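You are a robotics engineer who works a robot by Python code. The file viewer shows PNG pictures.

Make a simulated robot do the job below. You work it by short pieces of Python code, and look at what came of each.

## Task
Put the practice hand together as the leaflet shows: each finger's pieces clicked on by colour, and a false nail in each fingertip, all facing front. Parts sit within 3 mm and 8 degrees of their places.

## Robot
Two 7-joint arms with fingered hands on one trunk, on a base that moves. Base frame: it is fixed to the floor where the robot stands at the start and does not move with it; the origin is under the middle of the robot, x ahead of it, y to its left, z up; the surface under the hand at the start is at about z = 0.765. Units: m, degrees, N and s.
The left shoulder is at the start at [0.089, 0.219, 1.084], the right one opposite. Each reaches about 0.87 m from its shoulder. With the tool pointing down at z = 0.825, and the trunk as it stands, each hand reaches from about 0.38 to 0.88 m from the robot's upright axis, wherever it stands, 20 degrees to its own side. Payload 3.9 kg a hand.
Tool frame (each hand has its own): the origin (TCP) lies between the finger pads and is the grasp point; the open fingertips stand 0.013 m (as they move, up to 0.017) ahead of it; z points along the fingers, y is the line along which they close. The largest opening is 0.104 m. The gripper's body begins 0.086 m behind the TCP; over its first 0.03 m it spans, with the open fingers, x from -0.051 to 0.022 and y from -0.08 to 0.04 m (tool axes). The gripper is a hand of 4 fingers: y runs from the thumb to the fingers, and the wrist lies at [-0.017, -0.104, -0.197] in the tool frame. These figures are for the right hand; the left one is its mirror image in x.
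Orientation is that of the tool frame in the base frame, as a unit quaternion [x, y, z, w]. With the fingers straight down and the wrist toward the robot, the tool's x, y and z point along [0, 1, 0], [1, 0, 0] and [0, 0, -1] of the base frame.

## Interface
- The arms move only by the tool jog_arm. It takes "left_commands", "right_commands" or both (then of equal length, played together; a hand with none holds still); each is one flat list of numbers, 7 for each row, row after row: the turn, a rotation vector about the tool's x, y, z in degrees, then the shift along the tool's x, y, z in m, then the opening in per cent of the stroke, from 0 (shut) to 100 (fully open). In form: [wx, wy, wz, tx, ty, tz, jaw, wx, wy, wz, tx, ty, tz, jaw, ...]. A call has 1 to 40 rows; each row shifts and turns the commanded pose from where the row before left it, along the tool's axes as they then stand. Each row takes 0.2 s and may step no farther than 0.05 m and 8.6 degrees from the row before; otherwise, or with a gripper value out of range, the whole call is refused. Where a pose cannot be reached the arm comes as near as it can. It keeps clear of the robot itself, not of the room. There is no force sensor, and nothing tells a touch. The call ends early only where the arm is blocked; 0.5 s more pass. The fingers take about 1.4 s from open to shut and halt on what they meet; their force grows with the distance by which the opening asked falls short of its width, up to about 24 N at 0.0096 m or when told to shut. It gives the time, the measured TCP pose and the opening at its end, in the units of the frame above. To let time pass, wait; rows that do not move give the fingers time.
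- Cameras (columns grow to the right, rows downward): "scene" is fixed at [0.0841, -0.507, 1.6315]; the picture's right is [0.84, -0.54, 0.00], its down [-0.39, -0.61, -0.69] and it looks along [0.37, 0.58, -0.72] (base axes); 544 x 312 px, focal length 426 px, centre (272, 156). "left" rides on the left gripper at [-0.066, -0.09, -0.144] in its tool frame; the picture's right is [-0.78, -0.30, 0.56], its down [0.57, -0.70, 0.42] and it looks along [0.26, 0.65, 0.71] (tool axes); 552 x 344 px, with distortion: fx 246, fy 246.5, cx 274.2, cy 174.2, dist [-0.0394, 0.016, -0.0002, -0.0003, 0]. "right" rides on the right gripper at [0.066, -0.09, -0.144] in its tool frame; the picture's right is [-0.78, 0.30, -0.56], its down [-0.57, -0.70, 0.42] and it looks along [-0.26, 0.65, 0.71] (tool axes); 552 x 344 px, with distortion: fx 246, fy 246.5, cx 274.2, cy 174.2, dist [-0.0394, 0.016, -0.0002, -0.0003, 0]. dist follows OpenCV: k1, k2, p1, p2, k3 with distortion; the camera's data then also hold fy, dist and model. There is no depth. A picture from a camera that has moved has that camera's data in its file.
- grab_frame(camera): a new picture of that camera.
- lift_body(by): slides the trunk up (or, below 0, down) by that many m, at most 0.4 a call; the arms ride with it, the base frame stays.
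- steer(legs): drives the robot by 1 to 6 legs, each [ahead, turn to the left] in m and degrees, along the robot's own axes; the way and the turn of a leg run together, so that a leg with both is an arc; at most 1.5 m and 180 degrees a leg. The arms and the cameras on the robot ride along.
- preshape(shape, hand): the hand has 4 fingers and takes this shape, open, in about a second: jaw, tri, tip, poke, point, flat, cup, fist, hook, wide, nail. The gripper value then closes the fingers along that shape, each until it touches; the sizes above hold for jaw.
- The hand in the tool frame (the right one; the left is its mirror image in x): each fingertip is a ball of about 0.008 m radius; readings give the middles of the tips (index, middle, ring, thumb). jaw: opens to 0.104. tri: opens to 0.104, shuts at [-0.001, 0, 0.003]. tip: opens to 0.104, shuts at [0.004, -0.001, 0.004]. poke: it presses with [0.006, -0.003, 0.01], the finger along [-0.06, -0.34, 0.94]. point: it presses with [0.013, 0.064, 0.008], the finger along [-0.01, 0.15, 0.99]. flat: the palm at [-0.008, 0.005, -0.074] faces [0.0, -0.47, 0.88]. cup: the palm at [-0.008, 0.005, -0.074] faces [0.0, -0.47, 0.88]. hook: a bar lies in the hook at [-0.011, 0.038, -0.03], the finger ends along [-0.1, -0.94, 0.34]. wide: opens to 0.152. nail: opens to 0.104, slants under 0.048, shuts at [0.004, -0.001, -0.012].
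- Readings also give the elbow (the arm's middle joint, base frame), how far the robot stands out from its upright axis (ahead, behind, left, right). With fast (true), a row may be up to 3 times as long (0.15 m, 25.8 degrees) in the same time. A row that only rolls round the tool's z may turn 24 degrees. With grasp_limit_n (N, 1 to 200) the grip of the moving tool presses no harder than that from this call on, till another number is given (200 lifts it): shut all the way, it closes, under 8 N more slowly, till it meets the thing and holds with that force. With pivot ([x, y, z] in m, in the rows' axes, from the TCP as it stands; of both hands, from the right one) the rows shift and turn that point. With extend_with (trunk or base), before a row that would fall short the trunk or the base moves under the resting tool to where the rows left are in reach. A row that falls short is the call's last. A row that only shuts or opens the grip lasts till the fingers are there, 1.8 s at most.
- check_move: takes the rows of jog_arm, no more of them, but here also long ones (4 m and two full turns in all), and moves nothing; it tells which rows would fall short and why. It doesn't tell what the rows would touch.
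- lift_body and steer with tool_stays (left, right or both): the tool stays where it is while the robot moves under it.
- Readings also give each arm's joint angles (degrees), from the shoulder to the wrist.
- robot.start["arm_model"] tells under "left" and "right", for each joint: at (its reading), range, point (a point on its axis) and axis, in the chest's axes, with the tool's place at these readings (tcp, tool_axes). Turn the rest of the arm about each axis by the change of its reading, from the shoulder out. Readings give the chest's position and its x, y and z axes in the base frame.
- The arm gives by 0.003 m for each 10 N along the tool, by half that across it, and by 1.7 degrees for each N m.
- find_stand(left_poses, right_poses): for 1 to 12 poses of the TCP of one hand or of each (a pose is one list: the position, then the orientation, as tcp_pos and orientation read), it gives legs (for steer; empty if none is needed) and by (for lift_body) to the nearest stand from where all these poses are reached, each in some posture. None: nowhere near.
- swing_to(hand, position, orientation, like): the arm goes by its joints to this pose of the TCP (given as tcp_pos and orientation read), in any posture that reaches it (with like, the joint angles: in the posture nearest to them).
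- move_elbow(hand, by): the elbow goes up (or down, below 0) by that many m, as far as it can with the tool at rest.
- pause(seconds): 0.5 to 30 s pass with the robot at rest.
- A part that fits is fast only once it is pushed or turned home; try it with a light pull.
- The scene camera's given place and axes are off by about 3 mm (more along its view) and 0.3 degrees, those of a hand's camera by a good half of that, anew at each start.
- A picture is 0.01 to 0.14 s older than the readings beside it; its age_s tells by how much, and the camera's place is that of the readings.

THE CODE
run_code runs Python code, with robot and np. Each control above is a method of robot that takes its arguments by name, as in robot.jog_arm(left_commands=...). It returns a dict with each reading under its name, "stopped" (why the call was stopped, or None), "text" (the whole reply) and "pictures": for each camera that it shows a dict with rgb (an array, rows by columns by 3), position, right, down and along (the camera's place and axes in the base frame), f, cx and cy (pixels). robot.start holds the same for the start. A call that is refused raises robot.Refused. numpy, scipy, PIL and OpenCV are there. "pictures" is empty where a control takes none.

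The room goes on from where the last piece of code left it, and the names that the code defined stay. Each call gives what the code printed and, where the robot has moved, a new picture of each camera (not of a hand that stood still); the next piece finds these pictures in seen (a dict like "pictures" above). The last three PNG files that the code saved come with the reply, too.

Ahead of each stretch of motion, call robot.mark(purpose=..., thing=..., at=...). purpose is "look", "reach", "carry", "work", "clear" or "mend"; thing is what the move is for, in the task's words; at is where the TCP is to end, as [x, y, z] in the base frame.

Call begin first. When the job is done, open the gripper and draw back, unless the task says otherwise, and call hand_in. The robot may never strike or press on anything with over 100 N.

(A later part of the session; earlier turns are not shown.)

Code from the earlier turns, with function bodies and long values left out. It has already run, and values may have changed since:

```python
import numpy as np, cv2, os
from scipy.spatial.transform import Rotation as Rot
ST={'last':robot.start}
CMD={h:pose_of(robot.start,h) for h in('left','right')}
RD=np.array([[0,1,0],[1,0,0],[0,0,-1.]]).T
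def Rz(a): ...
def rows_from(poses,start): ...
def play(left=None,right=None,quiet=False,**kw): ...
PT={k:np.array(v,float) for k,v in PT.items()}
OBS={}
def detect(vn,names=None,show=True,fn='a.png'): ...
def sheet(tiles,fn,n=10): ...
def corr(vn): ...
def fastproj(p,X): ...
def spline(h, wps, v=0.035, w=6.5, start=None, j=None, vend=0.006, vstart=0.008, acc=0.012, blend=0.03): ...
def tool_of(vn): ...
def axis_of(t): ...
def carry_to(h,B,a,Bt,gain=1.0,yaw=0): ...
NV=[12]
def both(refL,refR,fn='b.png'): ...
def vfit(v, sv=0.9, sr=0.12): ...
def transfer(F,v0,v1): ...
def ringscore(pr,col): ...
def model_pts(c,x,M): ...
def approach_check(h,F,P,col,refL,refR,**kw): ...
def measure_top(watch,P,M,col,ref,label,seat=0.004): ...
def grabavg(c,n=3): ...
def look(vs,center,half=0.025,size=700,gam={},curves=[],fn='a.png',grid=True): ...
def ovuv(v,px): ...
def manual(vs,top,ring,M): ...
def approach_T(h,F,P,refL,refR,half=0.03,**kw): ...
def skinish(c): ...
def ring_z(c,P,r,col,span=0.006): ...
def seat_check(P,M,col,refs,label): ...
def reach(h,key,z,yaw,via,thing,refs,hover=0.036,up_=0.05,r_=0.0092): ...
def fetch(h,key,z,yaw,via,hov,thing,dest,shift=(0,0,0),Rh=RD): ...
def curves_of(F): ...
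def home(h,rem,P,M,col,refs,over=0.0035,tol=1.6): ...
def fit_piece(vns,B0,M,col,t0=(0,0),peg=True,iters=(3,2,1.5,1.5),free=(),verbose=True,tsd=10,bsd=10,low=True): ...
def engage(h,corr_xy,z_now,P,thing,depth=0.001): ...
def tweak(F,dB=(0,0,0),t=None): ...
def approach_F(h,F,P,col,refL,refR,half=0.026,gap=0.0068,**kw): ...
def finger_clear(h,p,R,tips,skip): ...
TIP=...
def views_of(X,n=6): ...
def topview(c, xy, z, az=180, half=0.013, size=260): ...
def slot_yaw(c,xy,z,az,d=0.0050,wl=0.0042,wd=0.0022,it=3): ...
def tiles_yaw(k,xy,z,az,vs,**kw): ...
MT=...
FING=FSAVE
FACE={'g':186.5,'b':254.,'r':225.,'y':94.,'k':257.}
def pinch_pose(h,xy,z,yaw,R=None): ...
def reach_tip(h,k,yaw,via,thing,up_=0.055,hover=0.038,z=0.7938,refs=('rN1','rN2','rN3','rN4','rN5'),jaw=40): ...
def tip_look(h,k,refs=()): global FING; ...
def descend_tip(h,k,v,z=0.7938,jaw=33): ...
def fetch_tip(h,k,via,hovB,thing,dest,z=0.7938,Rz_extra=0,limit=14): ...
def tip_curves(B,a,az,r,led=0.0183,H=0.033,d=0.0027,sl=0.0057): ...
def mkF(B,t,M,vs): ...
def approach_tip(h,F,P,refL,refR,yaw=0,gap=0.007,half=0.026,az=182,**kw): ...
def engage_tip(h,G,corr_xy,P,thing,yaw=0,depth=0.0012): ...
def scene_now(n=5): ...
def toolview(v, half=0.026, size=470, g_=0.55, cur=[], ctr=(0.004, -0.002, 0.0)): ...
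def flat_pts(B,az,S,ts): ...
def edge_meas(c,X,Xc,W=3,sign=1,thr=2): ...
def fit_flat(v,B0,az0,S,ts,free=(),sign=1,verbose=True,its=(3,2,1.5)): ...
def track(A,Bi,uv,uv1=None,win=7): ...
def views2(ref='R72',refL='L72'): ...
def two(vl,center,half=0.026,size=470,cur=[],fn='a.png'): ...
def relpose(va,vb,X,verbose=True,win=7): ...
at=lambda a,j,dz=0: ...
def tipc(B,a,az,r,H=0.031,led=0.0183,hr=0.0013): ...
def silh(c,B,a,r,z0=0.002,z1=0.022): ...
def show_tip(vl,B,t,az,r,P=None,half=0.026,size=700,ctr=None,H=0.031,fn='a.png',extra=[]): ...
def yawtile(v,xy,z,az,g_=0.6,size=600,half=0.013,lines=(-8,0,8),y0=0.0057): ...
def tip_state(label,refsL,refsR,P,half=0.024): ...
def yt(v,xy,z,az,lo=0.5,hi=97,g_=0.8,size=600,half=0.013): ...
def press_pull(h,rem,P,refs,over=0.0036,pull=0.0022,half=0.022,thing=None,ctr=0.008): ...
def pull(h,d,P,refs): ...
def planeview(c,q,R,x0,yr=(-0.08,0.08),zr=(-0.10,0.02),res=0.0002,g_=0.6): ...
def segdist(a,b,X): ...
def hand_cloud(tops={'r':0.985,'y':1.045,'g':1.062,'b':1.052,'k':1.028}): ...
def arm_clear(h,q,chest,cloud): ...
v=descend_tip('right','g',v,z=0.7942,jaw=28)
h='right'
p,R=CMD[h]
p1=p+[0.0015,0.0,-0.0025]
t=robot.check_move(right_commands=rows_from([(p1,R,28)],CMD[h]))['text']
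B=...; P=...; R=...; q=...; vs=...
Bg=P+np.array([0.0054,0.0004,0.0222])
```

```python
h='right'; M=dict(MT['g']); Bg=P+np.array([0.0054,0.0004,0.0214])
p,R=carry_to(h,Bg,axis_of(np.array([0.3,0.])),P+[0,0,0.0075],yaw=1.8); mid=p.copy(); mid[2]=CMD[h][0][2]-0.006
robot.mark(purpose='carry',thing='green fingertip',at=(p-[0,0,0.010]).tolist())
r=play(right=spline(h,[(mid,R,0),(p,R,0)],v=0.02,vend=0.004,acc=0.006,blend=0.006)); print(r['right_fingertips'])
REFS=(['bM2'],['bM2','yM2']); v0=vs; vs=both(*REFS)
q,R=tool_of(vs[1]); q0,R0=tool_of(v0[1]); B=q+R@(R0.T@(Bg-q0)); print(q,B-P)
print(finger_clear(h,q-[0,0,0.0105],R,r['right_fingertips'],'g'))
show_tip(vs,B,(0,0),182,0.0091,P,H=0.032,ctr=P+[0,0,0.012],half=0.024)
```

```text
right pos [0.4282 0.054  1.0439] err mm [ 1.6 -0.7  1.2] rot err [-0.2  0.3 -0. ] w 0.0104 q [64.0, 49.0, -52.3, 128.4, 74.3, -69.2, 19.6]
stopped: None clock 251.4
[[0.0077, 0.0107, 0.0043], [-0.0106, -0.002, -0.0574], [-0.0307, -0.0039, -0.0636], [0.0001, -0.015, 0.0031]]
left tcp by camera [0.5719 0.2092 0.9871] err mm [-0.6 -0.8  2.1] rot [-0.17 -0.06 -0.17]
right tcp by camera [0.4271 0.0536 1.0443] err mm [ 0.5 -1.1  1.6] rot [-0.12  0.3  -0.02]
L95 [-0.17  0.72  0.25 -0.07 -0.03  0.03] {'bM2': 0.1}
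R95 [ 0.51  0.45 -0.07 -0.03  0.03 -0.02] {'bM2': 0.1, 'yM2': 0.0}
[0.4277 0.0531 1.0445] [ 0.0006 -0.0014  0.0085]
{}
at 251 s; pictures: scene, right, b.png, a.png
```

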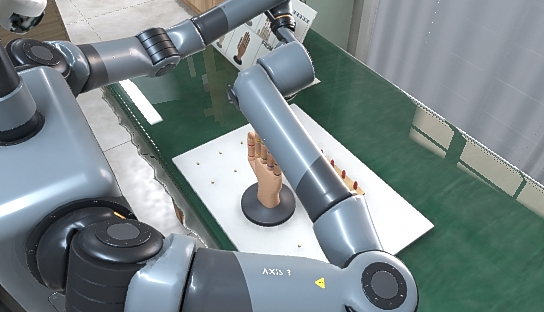

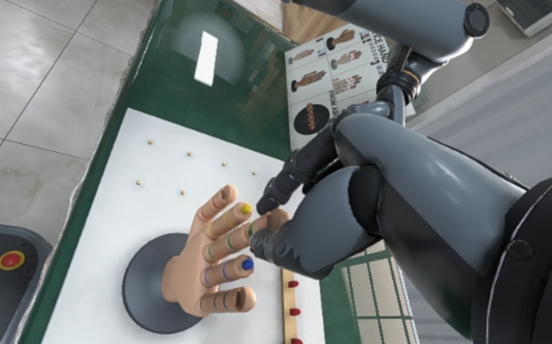

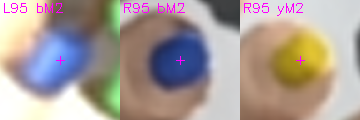

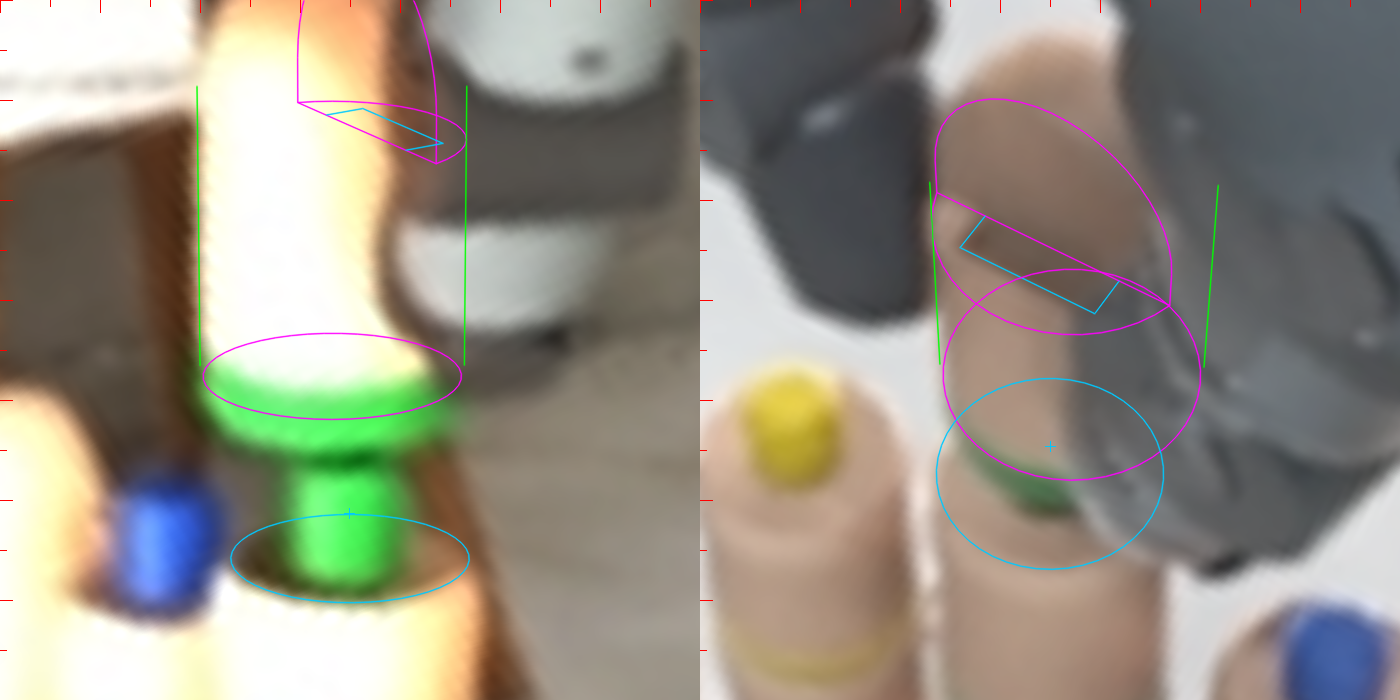

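```python
G=mkF(P+np.array([0.0005,-0.0015,0.0072]),(0,0),M,vs)
ok=engage_tip(h,G,(-0.0005,0.0014),P,'green fingertip',depth=0.0005)
w1=tip_state('engaged',*REFS,P)
two([vs[0],w1[0],vs[1],w1[1]],P+[0,0,0.008],half=0.022)
sheet([yt(w1[1],P,P[2]+0.0195,182)],'b.png',1)
```

```text
right pos [0.4275 0.0547 1.036 ] err mm [ 1.4 -1.4  0. ] rot err [-0.2  0.3 -0. ] w 0.0105 q [63.4, 48.7, -53.1, 128.4, 73.0, -68.7, 19.7]
stopped: None clock 252.9
give mm 0.2 before 1.4
engaged ('L96', 'R96') [array([0.572 , 0.2098, 0.9863]), array([0.4276, 0.0551, 1.0363])]
at 253 s; pictures: scene, right, a.png, b.png
```

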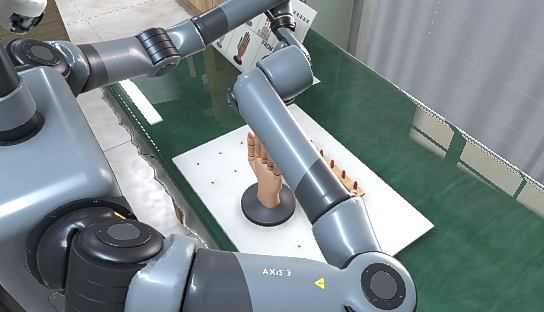

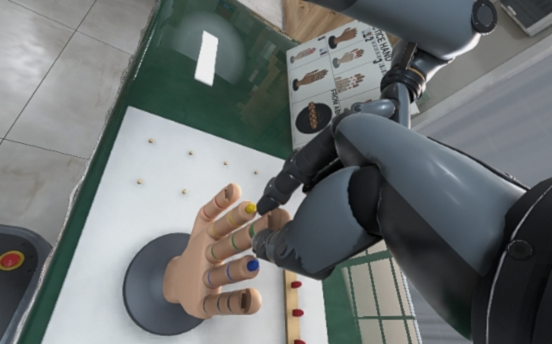

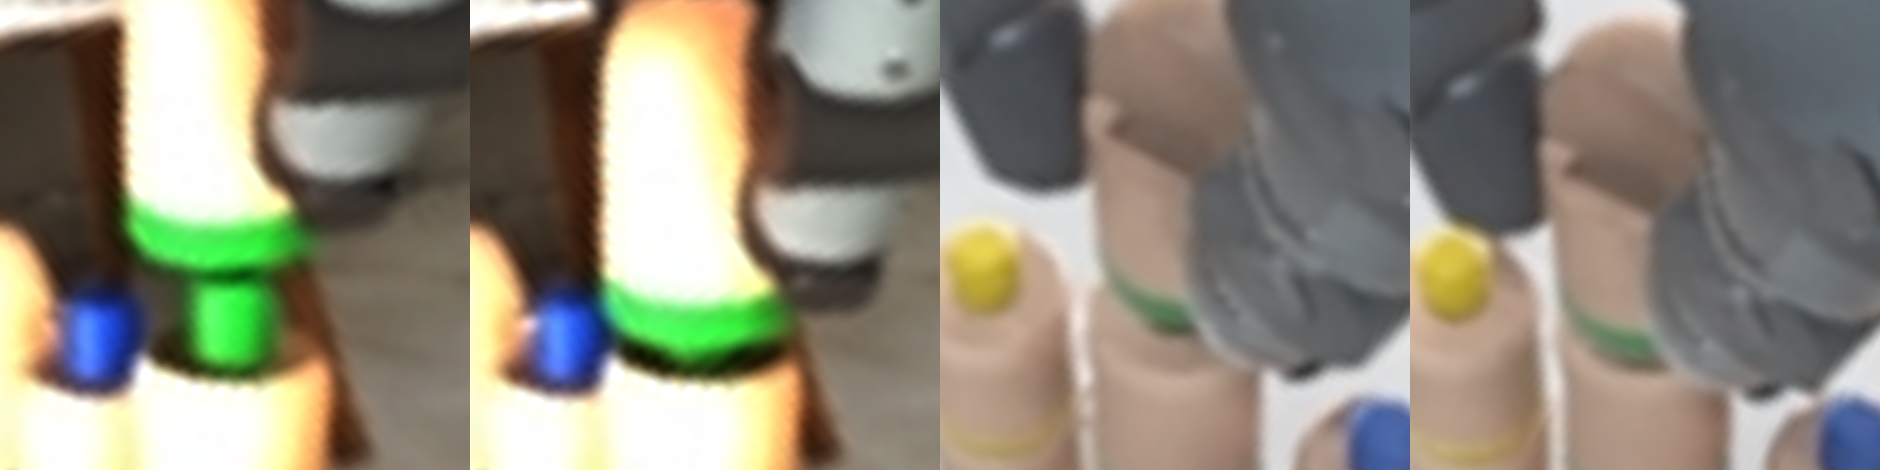

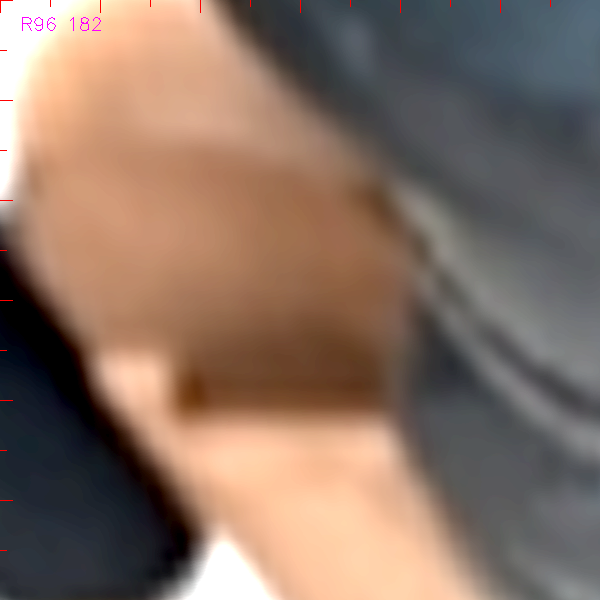

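```python
wa,p2=press_pull(h,0.0026,P,REFS)
give=tool_of(wa[1])[0][2]-p2[2]; print('give',give)
if 0.002<give<0.0055:
    wb=pull(h,give+0.0024,P,REFS); two([wa[0],wb[0],wa[1],wb[1]],P+[0,0,0.008],half=0.022)
else: two([w1[0],wa[0],w1[1],wa[1]],P+[0,0,0.008],half=0.022)
sheet([yt('R%d'%NV[0],P,P[2]+0.0165,182)],'b.png',1)
```

```text
right pos [0.4276 0.054  1.0321] err mm [ 1.5 -2.1  2.3] rot err [-0.   0.2 -0. ] w 0.0106 q [62.9, 48.5, -53.6, 128.4, 72.2, -68.2, 19.6]
stopped: None clock 254.2
[[0.0087, 0.01, 0.0038], [-0.0108, -0.0023, -0.0571], [-0.0307, -0.0039, -0.0636], [-0.0014, -0.0157, 0.0026]]
pressed ('L97', 'R97') [array([0.5711, 0.2097, 0.9863]), array([0.4277, 0.0555, 1.032 ])]
give 0.0022749743066625694
right pos [0.4274 0.0554 1.0326] err mm [ 1.3 -0.7 -1.8] rot err [-0.1  0.3 -0. ] w 0.0107 q [63.1, 48.7, -53.4, 128.6, 72.6, -68.5, 19.7]
stopped: None clock 255.3
pulled ('L98', 'R98') [array([0.5717, 0.2097, 0.9859]), array([0.4273, 0.0549, 1.0332])]
at 255 s; pictures: scene, right, a.png, b.png
```

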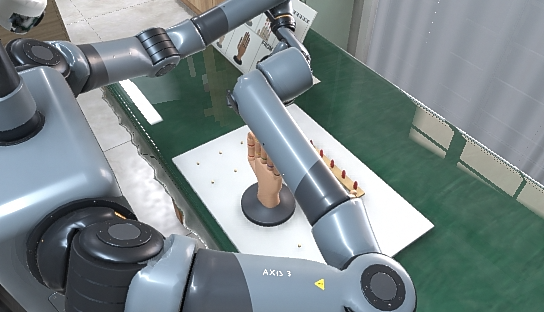

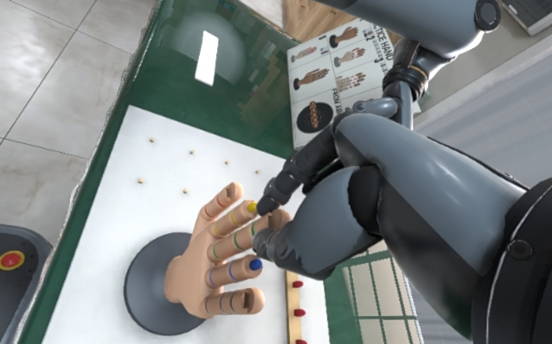

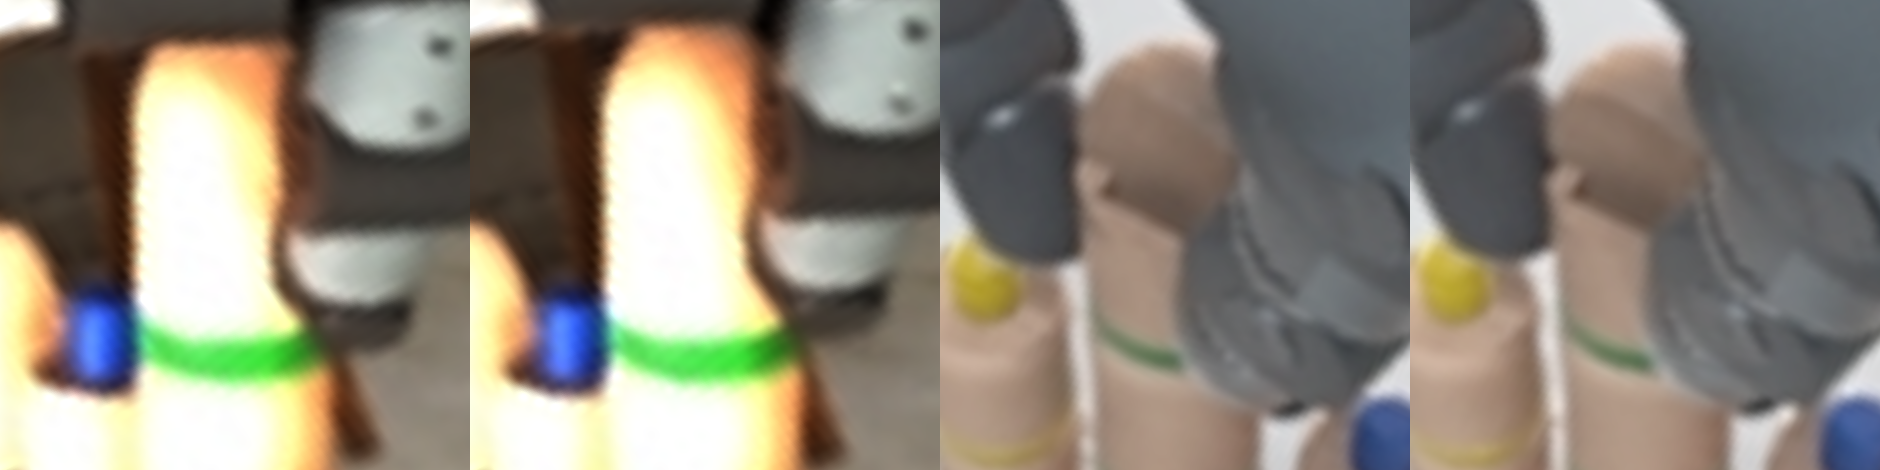

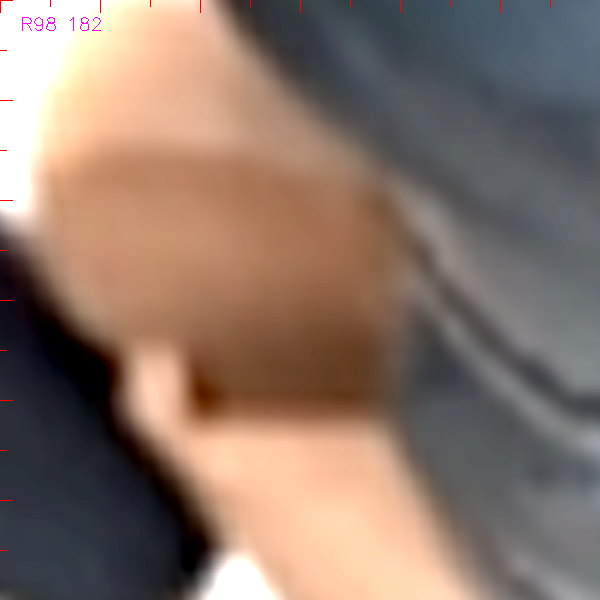

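```python
FING['g']=(np.array([0.4279,0.0536]),0.0096,1.049)
def planeimg(c,O,u,w,ur,wr,res=0.0001,g_=0.8,grid=0.005):
    us=np.arange(ur[0],ur[1],res); ws=np.arange(wr[1],wr[0],-res)
    X=np.array(O)+us[None,:,None]*np.array(u)+ws[:,None,None]*np.array(w)
    uv=fastproj(c,X.reshape(-1,3)).reshape(len(ws),len(us),2).astype(np.float32)
    im=(255*(cv2.remap(c['rgb'],uv[...,0],uv[...,1],cv2.INTER_CUBIC)/255.)**g_).astype(np.uint8)
    for t in np.arange(-0.1,0.1,grid):
        i=int(round((t-ur[0])/res)); j=int(round((wr[1]-t)/res))
        if 0<=i<len(us): cv2.line(im,(i,0),(i,8),(0,0,255),1); cv2.line(im,(i,len(ws)-8),(i,len(ws)),(0,0,255),1); cv2.putText(im,str(round(t*1000)),(i+2,18),0,0.35,(0,0,255),1)
        if 0<=j<len(ws):
            for k in range(0,len(us),12): cv2.line(im,(k,j),(k+1,j),(0,0,255),1)
            cv2.putText(im,str(round(t*1000)),(2,j-2),0,0.35,(0,0,255),1)
    return im
un=np.array([np.sin(np.radians(2.1)),-np.cos(np.radians(2.1)),0])
ims=[]
for k,vl in (('rN3',('R93','R92','R91','R88')),('rN4',('R93','R92','R91','R88'))):
    for v in vl:
        O=np.r_[PT[k][:2],0.78]; ims.append(planeimg(corr(v),O,un,[0,0,1.],(-0.018,0.018),(0,0.045)))
sheet(ims,'a.png',4); print({k:PT[k].round(4) for k in PT if k[1]=='N'})
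```

```text
{'rN1': array([0.6296, 0.1394, 0.801 ]), 'rN2': array([0.6314, 0.0945, 0.8011]), 'rN3': array([0.6334, 0.0494, 0.8011]), 'rN4': array([0.6344, 0.0046, 0.8019]), 'rN5': array([ 0.636 , -0.0404,  0.8016])}
at 255 s; pictures: a.png
```

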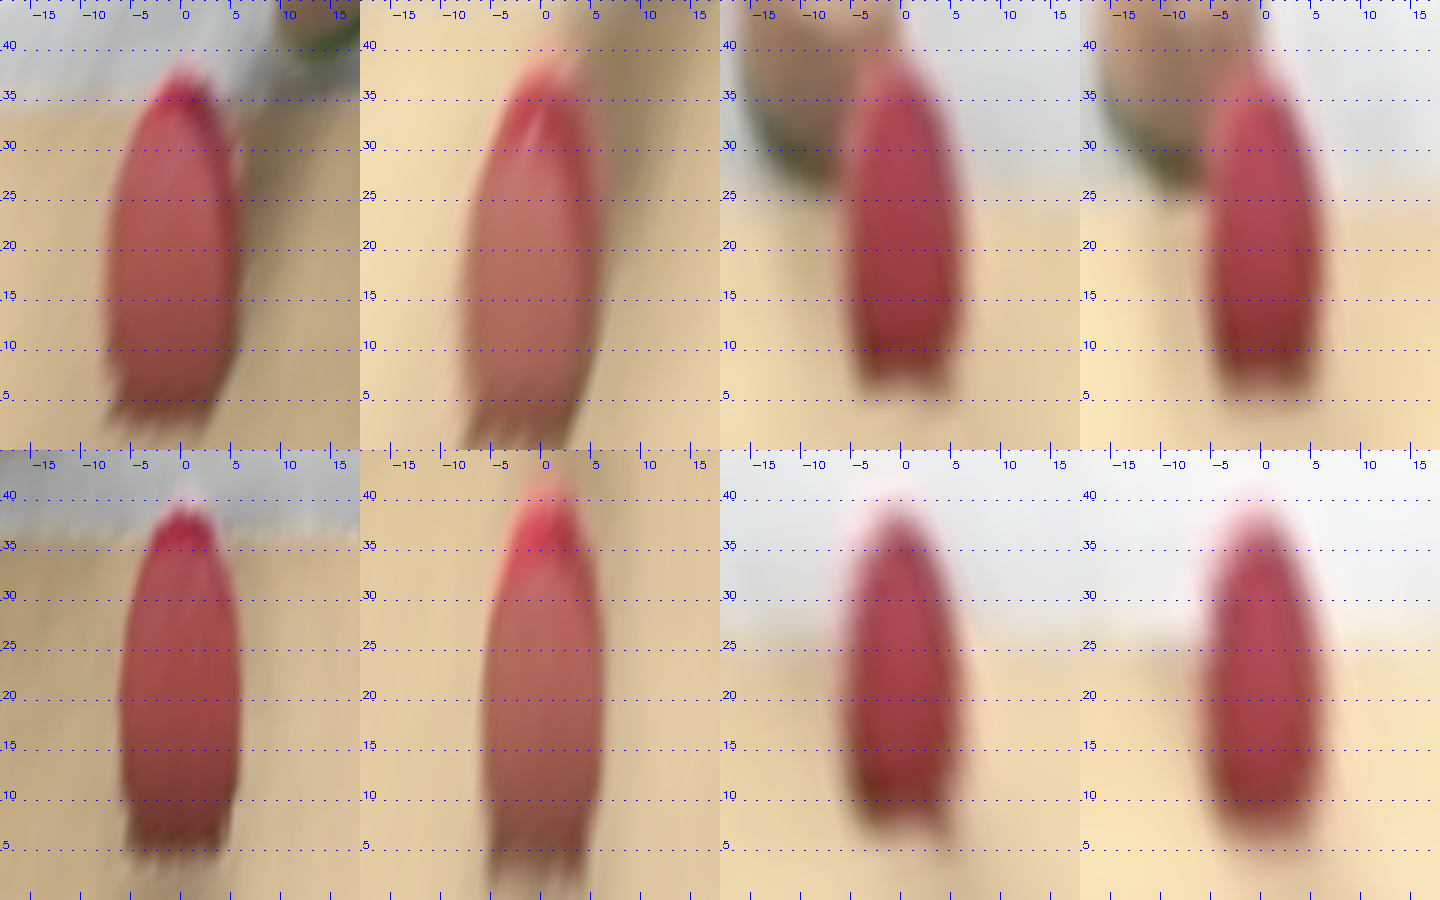

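```python
ims=[]
for v in ('R87','R91'):
    ims.append(planeimg(corr(v),[0.62,-0.04,0.789],[0,-1.,0],[1.,0,0],(-0.04,0.04),(-0.03,0.05),res=0.00013,grid=0.01))
sheet(ims,'a.png',2)
def lean_R(h,yaw,lean,sl=17):
    # lean the tool about the pinch line so that the folded fingers rise
    sg=1 if h=='right' else -1; R=Rz(yaw)@RD; u=R@np.array([sg*np.sin(np.radians(sl)),np.cos(np.radians(sl)),0])
    return Rot.from_rotvec(-sg*np.radians(lean)*u).as_matrix()@R
Rb=lean_R('right',77,12); g,_=pinch_pose('right',TIP['b'],0.7945,0,Rb); print(g)
for t in [(0.0092,0.021,0.0045),(0,-0.023,0.003),(-0.011,-0.003,-0.028),(-0.011,0.025,-0.032),(-0.03,0.022,-0.036),(0.066,-0.09,-0.144)]: print(t,(g+Rb@np.array(t)).round(4))
```

```text
[ 0.6181 -0.0573  0.7984]
(0.0092, 0.021, 0.0045) [ 0.6148 -0.0347  0.7934]
(0, -0.023, 0.003) [ 0.6137 -0.0797  0.7941]
(-0.011, -0.003, -0.028) [ 0.6221 -0.0632  0.8278]
(-0.011, 0.025, -0.032) [ 0.6274 -0.036   0.8334]
(-0.03, 0.022, -0.036) [ 0.644  -0.0432  0.8409]
(0.066, -0.09, -0.144) [ 0.5056 -0.1321  0.9207]
at 255 s; pictures: a.png
```

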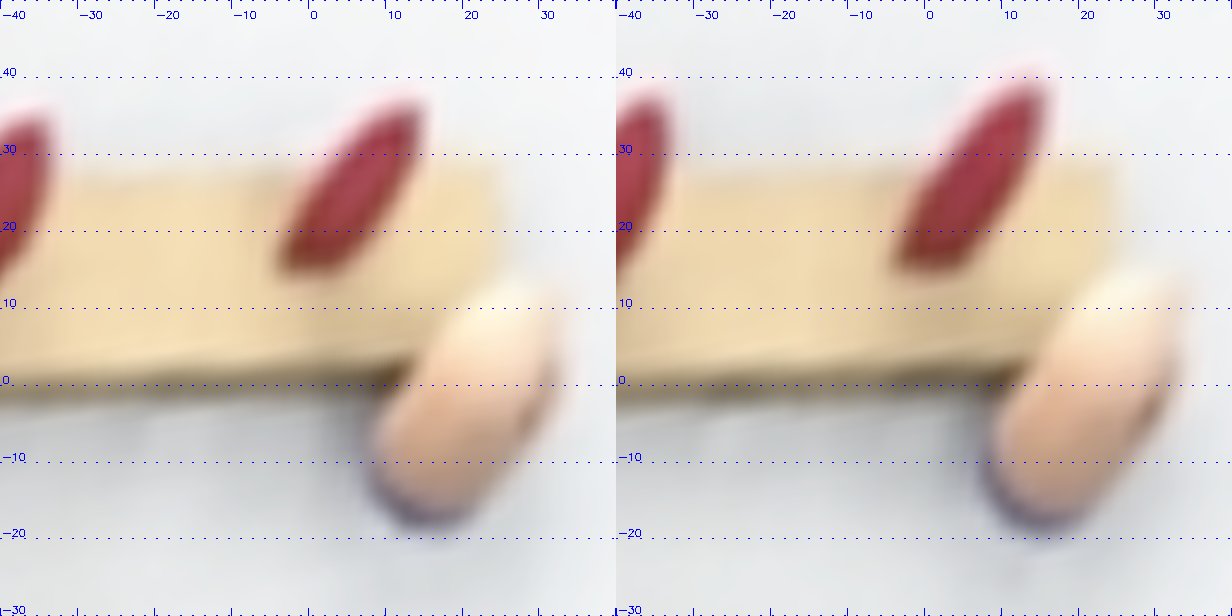

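```python
h='right'; p,R=CMD[h]; Rb=lean_R('right',81,12); g,_=pinch_pose('right',TIP['b'],0.7945,0,Rb)
robot.mark(purpose='reach',thing='blue fingertip',at=g.tolist())
path=[(p,R,20)]+spline(h,[(p+[0,0,0.045],R,28),(np.array([0.52,0.0,1.06]),lean_R(h,75,5),30),(np.array([0.612,-0.055,0.93]),Rb,30),(g+[0,0,0.045],Rb,30)],start=(p,R),j=20,vstart=0.004,acc=0.008)
t=robot.check_move(right_commands=rows_from(path+[(g,Rb,26)],CMD[h]))['text']; print(t[:200])
if 'every row' in t:
    r=play(right=path); v,Fx=tip_look(h,'b',refs=('rN2','rN3','rN4','rN5')); print(tool_of(v)[0]-CMD[h][0])
    sheet([yt(v,Fx['B'],0.8005,254)],'b.png',1)
```

```text
every row is in reach
right fingertips at the last pose, as now bent (base frame): [[0.614, -0.048, 0.794], [0.618, -0.064, 0.857], [0.634, -0.069, 0.868], [0.618, -0.073, 0.796]]
right pos [ 0.6199 -0.0592  0.8435] err mm [ 1.9 -2.1  0.1] rot err [-0.   0.2 -0.2] w 0.031 q [51.1, 42.1, -55.2, 86.1, 82.5, -49.5, -43.6]
stopped: None clock 260.6
right tcp by camera [ 0.6188 -0.057   0.844 ] err mm [0.8 0.1 0.6] rot [-0.02  0.12 -0.2 ]
R99 [ 0.5   0.49  0.07 -0.04  0.04 -0.  ] {'rN2': 0.3, 'rN3': 0.8, 'rN4': 2.7, 'rN5': 0.4}
bottom [ 0.6142 -0.0574  0.7812] tilt [-0. -0.] {} n 23 pegs 0 med 0.21
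known [ 0.6143 -0.0583] in tool [ 0.0176 -0.0047  0.0605]
[ 0.0016 -0.0002  0.0008]
at 261 s; pictures: scene, right, a.png, b.png
```

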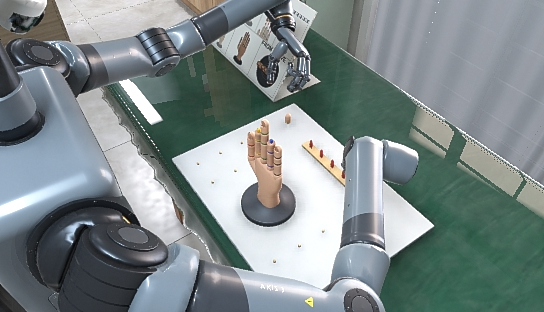

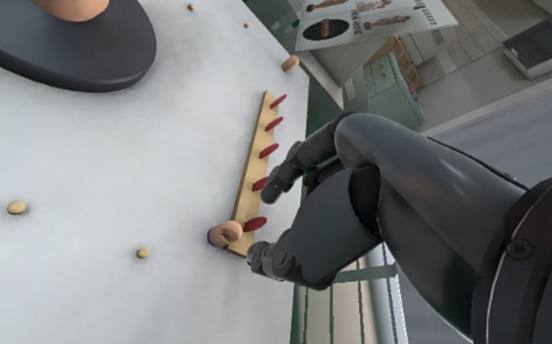

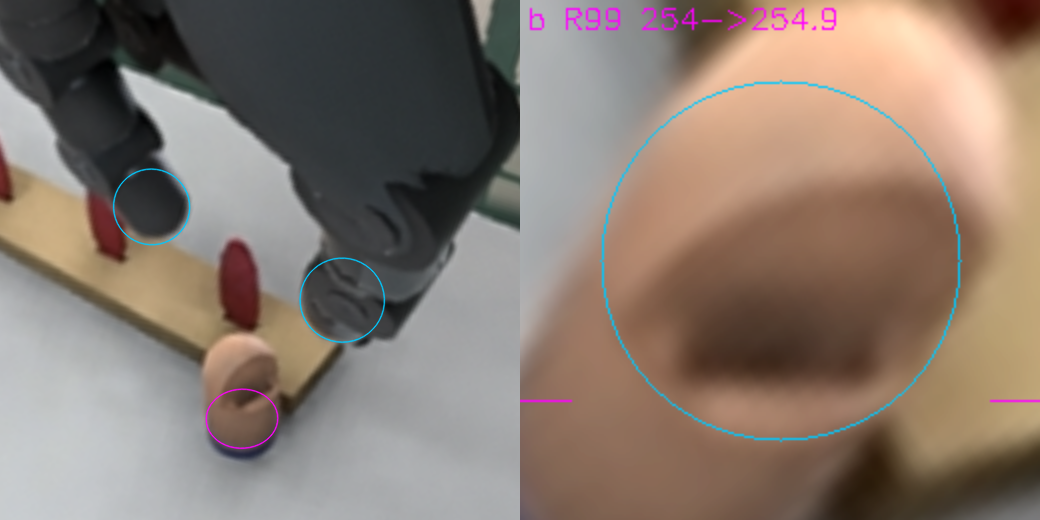

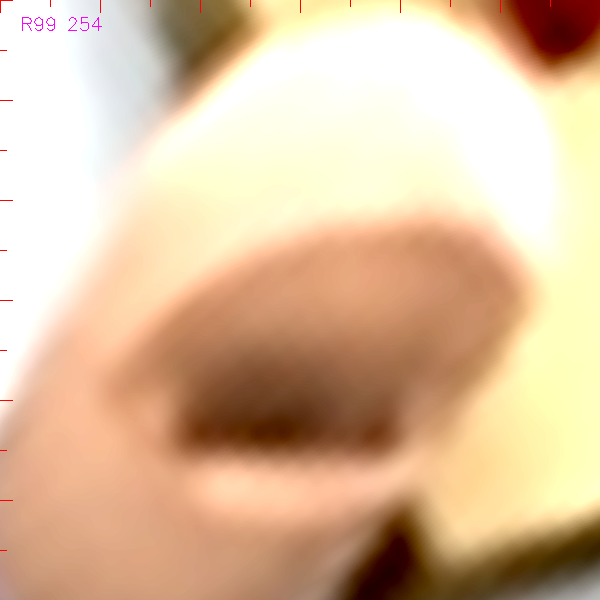

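```python
OBS.pop((v,'rN4'),None); vfit(v)
TIP['b']=np.array([0.6143,-0.0580]); FACE['b']=254
v=descend_tip('right','b',v,z=0.7942,jaw=27); vb=v
T=detect(v,['rN1','rN2','rN3']); vfit(v); q,R=tool_of(v); print(q, R.T@(np.r_[TIP['b'],0.7942]-q))
show_tip([v,'R99'],np.r_[TIP['b'],0.7812],(0,0),254,0.0087,H=0.031,half=0.03,fn='b.png')
```

```text
R99 [ 0.28  0.68  0.04 -0.05  0.02 -0.  ] {'rN2': 0.2, 'rN3': 0.6, 'rN5': 0.1}
right pos [ 0.6171 -0.0572  0.7982] err mm [ 0.3 -0.8  0.1] rot err [-0.   0.1 -0.2] w 0.0285 q [48.7, 38.6, -56.6, 81.2, 81.7, -46.4, -47.6]
stopped: None clock 262.3
[[0.0092, 0.0206, 0.0038], [-0.0111, -0.0036, -0.0455], [-0.0294, -0.0067, -0.054], [-0.0001, -0.0226, 0.0034]]
right tcp by camera [ 0.6178 -0.0575  0.7982] err mm [ 0.9 -1.1  0.1] rot [ 0.05  0.15 -0.22]
in tool [ 0.0059 -0.0018  0.0122]
R100 [ 0.14  0.04 -0.03 -0.    0.01  0.  ] {'rN1': 0.2, 'rN2': 0.2, 'rN3': 0.3}
[ 0.6179 -0.0576  0.7984] [ 0.0042 -0.0012  0.0033]
at 262 s; pictures: scene, right, a.png, b.png
```

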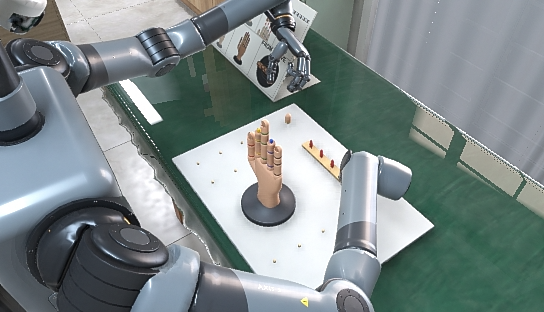

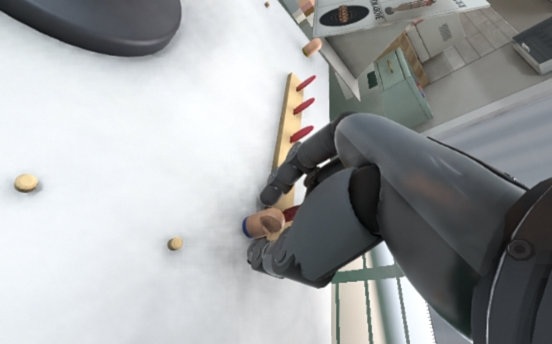

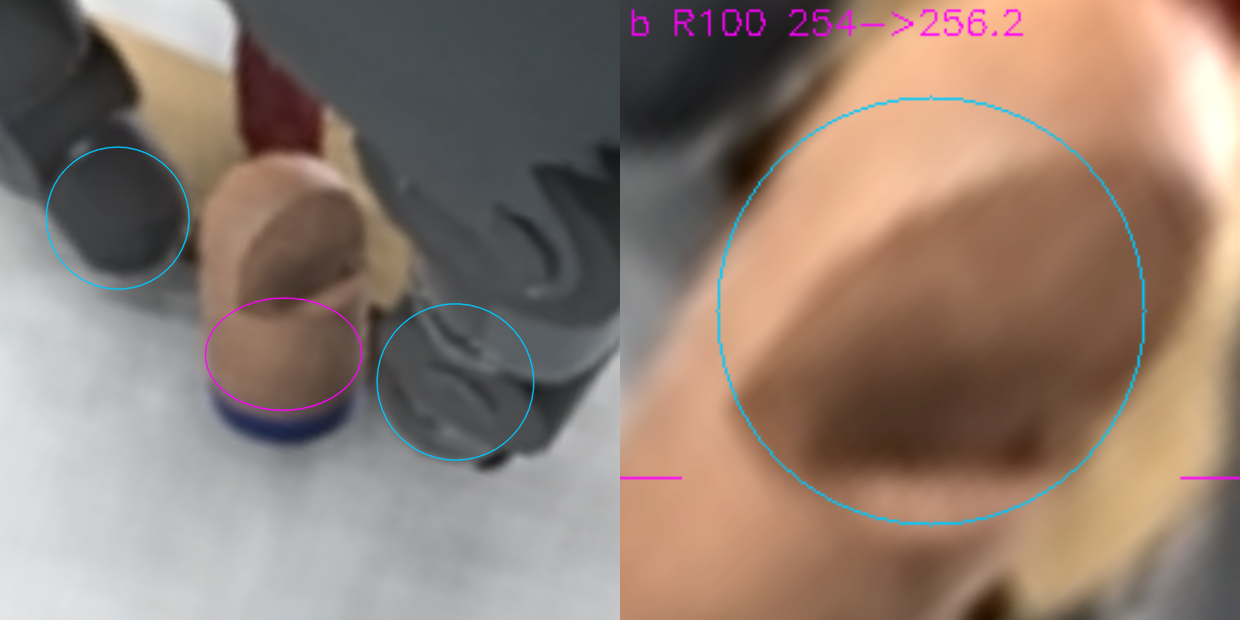

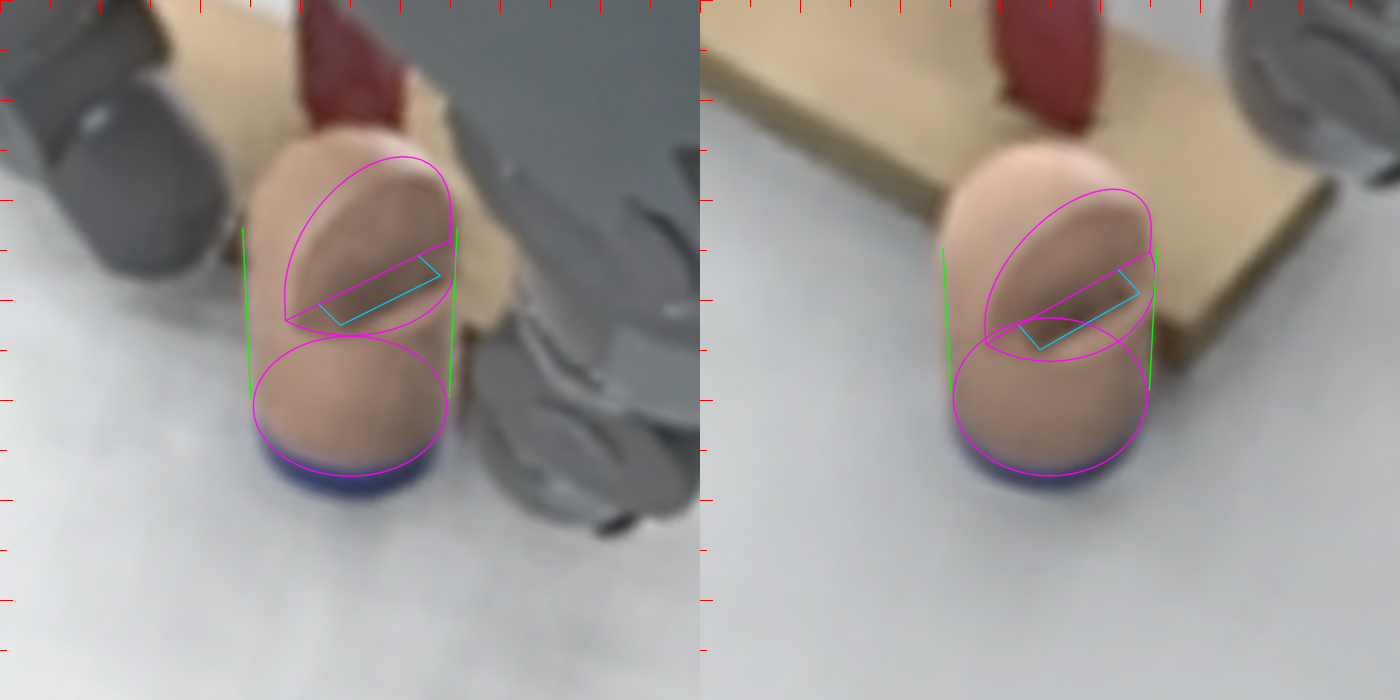

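```python
h='right'; P=PT['bM2'].copy(); TIP['b']=(CMD[h][0]+CMD[h][1]@np.array([0.004,-0.002,0.003]))[:2]; FACE['b']=256
Bt_b=tool_of(vb)[1].T@(np.array([0.6143,-0.058,0.7812])-tool_of(vb)[0])
r=fetch_tip(h,'b',[((0.585,-0.05,0.97),0.35),((0.475,0.005,1.07),0.88)],P+[0.0,0.0005,0.021],'blue fingertip',P-[0,0,0.003],limit=12)
vs=both(['bM2'],['bM2','yM2']); print(tool_of(vs[1])[0])
q,R=tool_of(vs[1]); B=q+R@Bt_b; print(B-P)
show_tip(vs,B,(0,0),182,0.0088,P,H=0.030,ctr=B+[0,0,0.002],half=0.032)
```

```text
right pos [ 0.6172 -0.0575  0.7983] err mm [ 0.4 -1.1  0.2] rot err [-0.   0.1 -0.2] w 0.0125 q [48.7, 38.7, -56.6, 81.2, 81.7, -46.4, -47.6]
stopped: None clock 263.4
[[0.0079, 0.0114, 0.004], [-0.0109, -0.0037, -0.0477], [-0.03, -0.0067, -0.0556], [-0.0009, -0.0139, 0.0022]]
hand yaw 7.5 [0.4308 0.0272 1.0475]
right pos [0.433  0.0249 1.0467] err mm [ 2.2 -2.3 -0.8] rot err [-0.1 -0.1  0.4] w 0.0128 q [75.9, 38.8, -68.5, 132.5, 45.2, -108.8, 87.5]
stopped: None clock 267.9
[[0.008, 0.0132, 0.0043], [-0.0109, -0.0027, -0.0583], [-0.0298, -0.0054, -0.0647], [0.0006, -0.0144, 0.0023]]
left tcp by camera [0.572  0.2096 0.9853] err mm [-0.5 -0.4  0.3] rot [-0.15 -0.02 -0.17]
right tcp by camera [0.4319 0.0249 1.0466] err mm [ 1.1 -2.3 -0.9] rot [-0.18 -0.12  0.27]
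L101 [ 0.42 -0.01 -0.24  0.01  0.05  0.01] {'bM2': 0.1}
R101 [ 1.45 -0.48 -0.07  0.02  0.06 -0.  ] {'bM2': 0.2, 'yM2': 0.1}
[0.4328 0.0244 1.048 ]
[ 0.0027 -0.0022  0.0212]
at 268 s; pictures: scene, right, b.png, a.png
```

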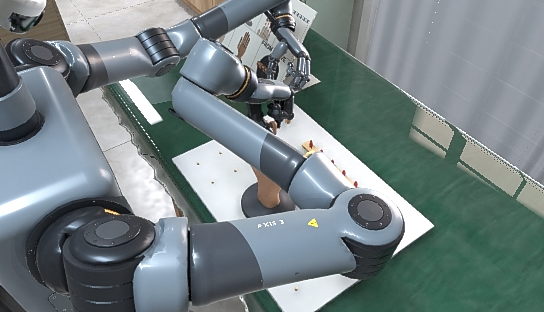

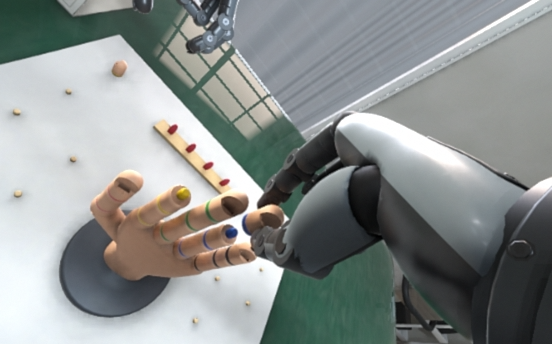

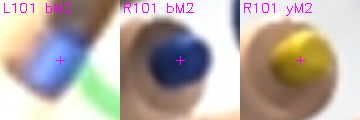

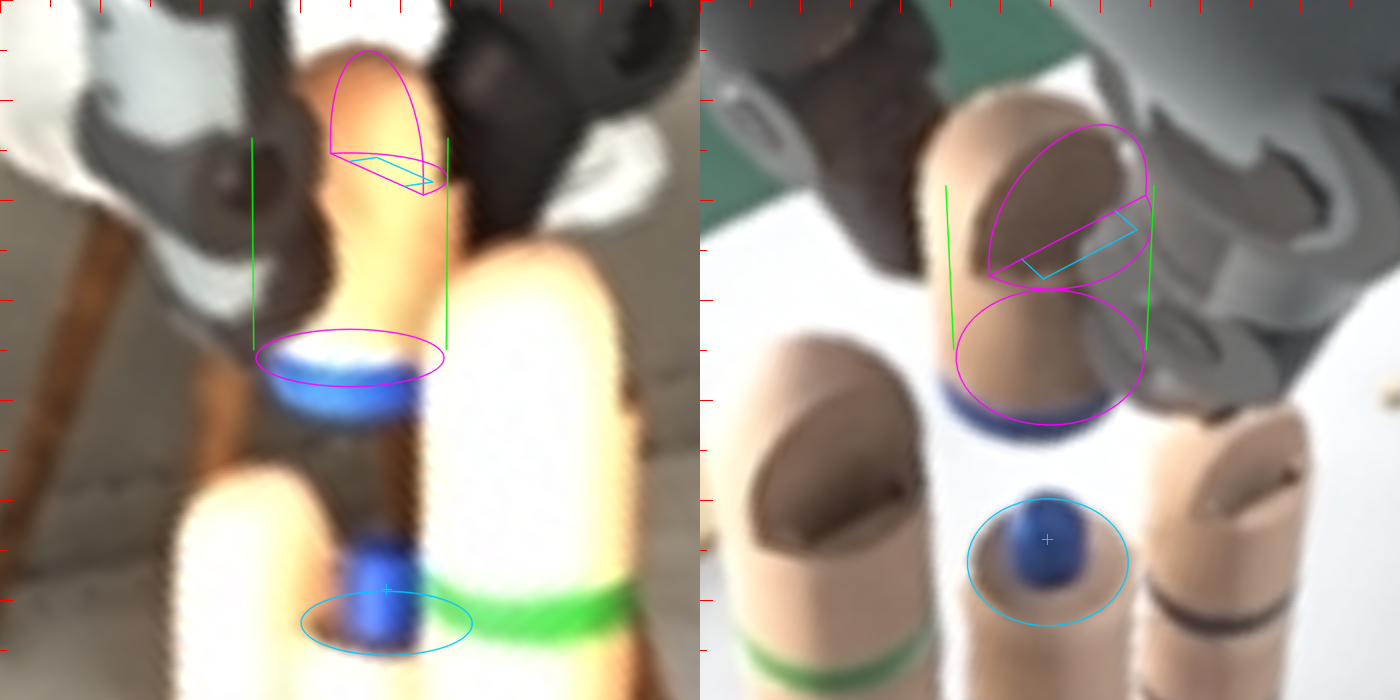

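```python
Bb=P+np.array([0.0025,-0.0001,0.0198])
show_tip(vs,Bb,(-0.5,2.5),182,0.0089,P,H=0.031,ctr=Bb+[0,0,0.006],half=0.024)
sheet([yt(vs[1],Bb+[0,0.0008,0],Bb[2]+0.0188,182),yt(vs[1],PT['gM2'],PT['gM2'][2]+0.0165,182),yt(vs[1],PT['kM2'],PT['kM2'][2]+0.0175,182)],'b.png',3)
```

```text
at 268 s; pictures: a.png, b.png
```

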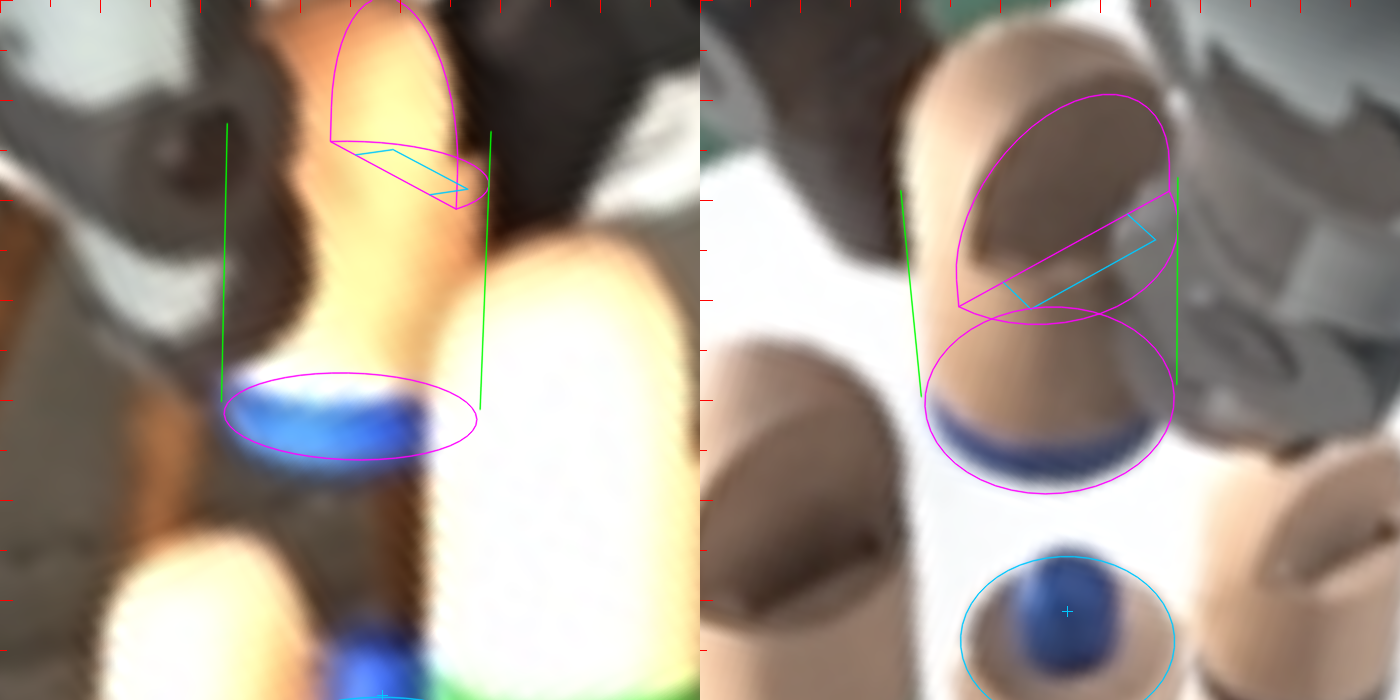

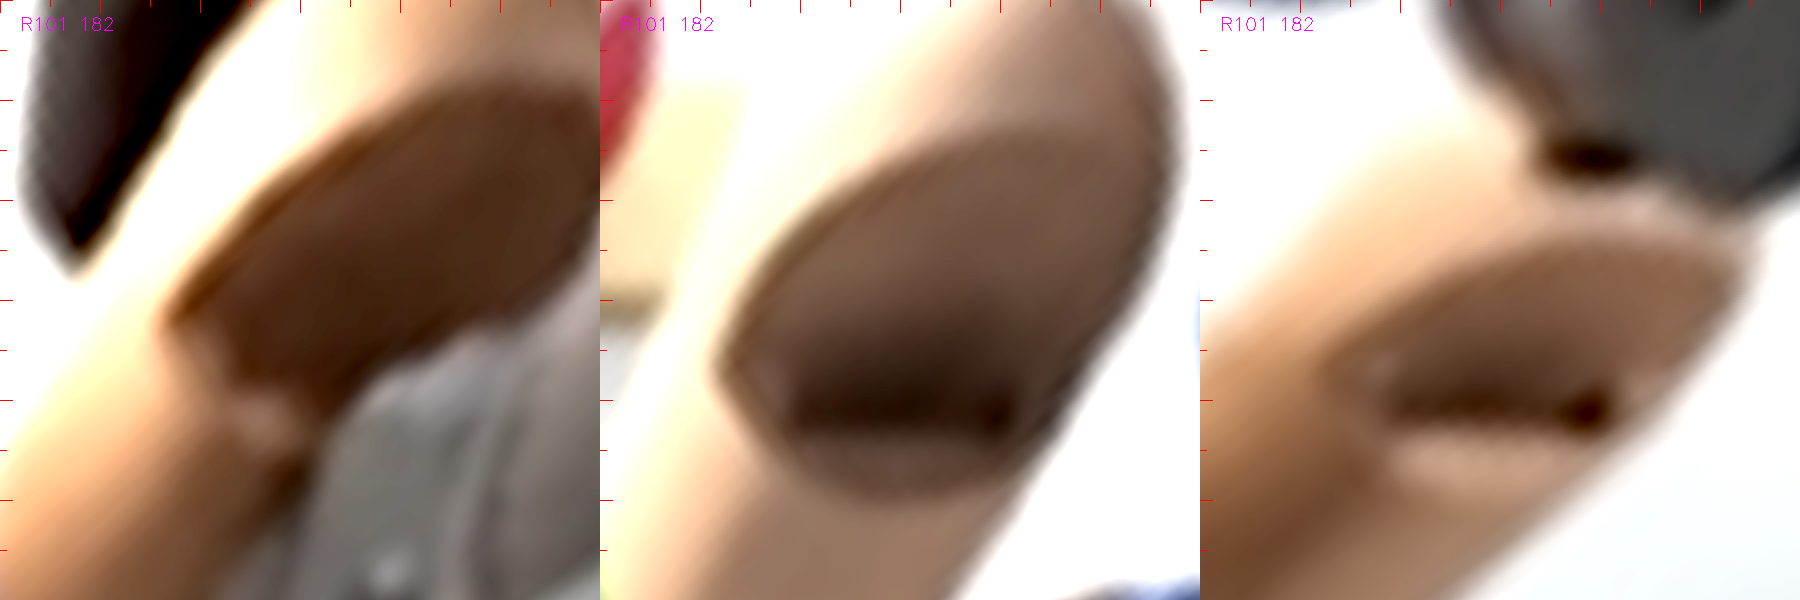

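```python
S0=[0.0087,0.0027,0.030,1.1,0.0183]
B0,az0,Sb,im0=fit_flat('R100',np.array([0.6143,-0.058,0.7812]),254,S0,np.arange(40,191,5),free=(0,3),its=(2,1.5,1.5))
o=fit_flat(vs[1],Bb+[0.0005,0,0.002],184,Sb,np.arange(55,191,5),its=(2,1.5,1.5))
o2=fit_flat('R100',B0,254,Sb,np.arange(55,191,5),its=(1.5,1.5))
og=fit_flat(vs[1],PT['gM2']+[0,0,-0.002],182,[0.0091,0.0027,0.031,1.1,0.0183],np.arange(55,191,5),its=(2,1.5,1.5))
sheet([im0,o[3],o2[3],og[3]],'a.png',4)
```

```text
R100 az 262.6 sd [0.66 0.47 4.33 0.24 0.15] S [0.0085 0.0027 0.03   0.7143 0.0183] n 31 med 0.31 [-0.5  1.3]
R101 az 183.4 sd [0.3  0.14 1.92] S [0.0085 0.0027 0.03   0.7143 0.0183] n 28 med 0.38 [0.1 0.3]
R100 az 261.5 sd [0.34 0.18 2.12] S [0.0085 0.0027 0.03   0.7143 0.0183] n 28 med 0.34 [ 0.1 -0. ]
R101 az 176.5 sd [0.2  0.06 1.52] S [0.0091 0.0027 0.031  1.1    0.0183] n 26 med 0.09 [ 1.  -0.5]
at 268 s; pictures: a.png
```

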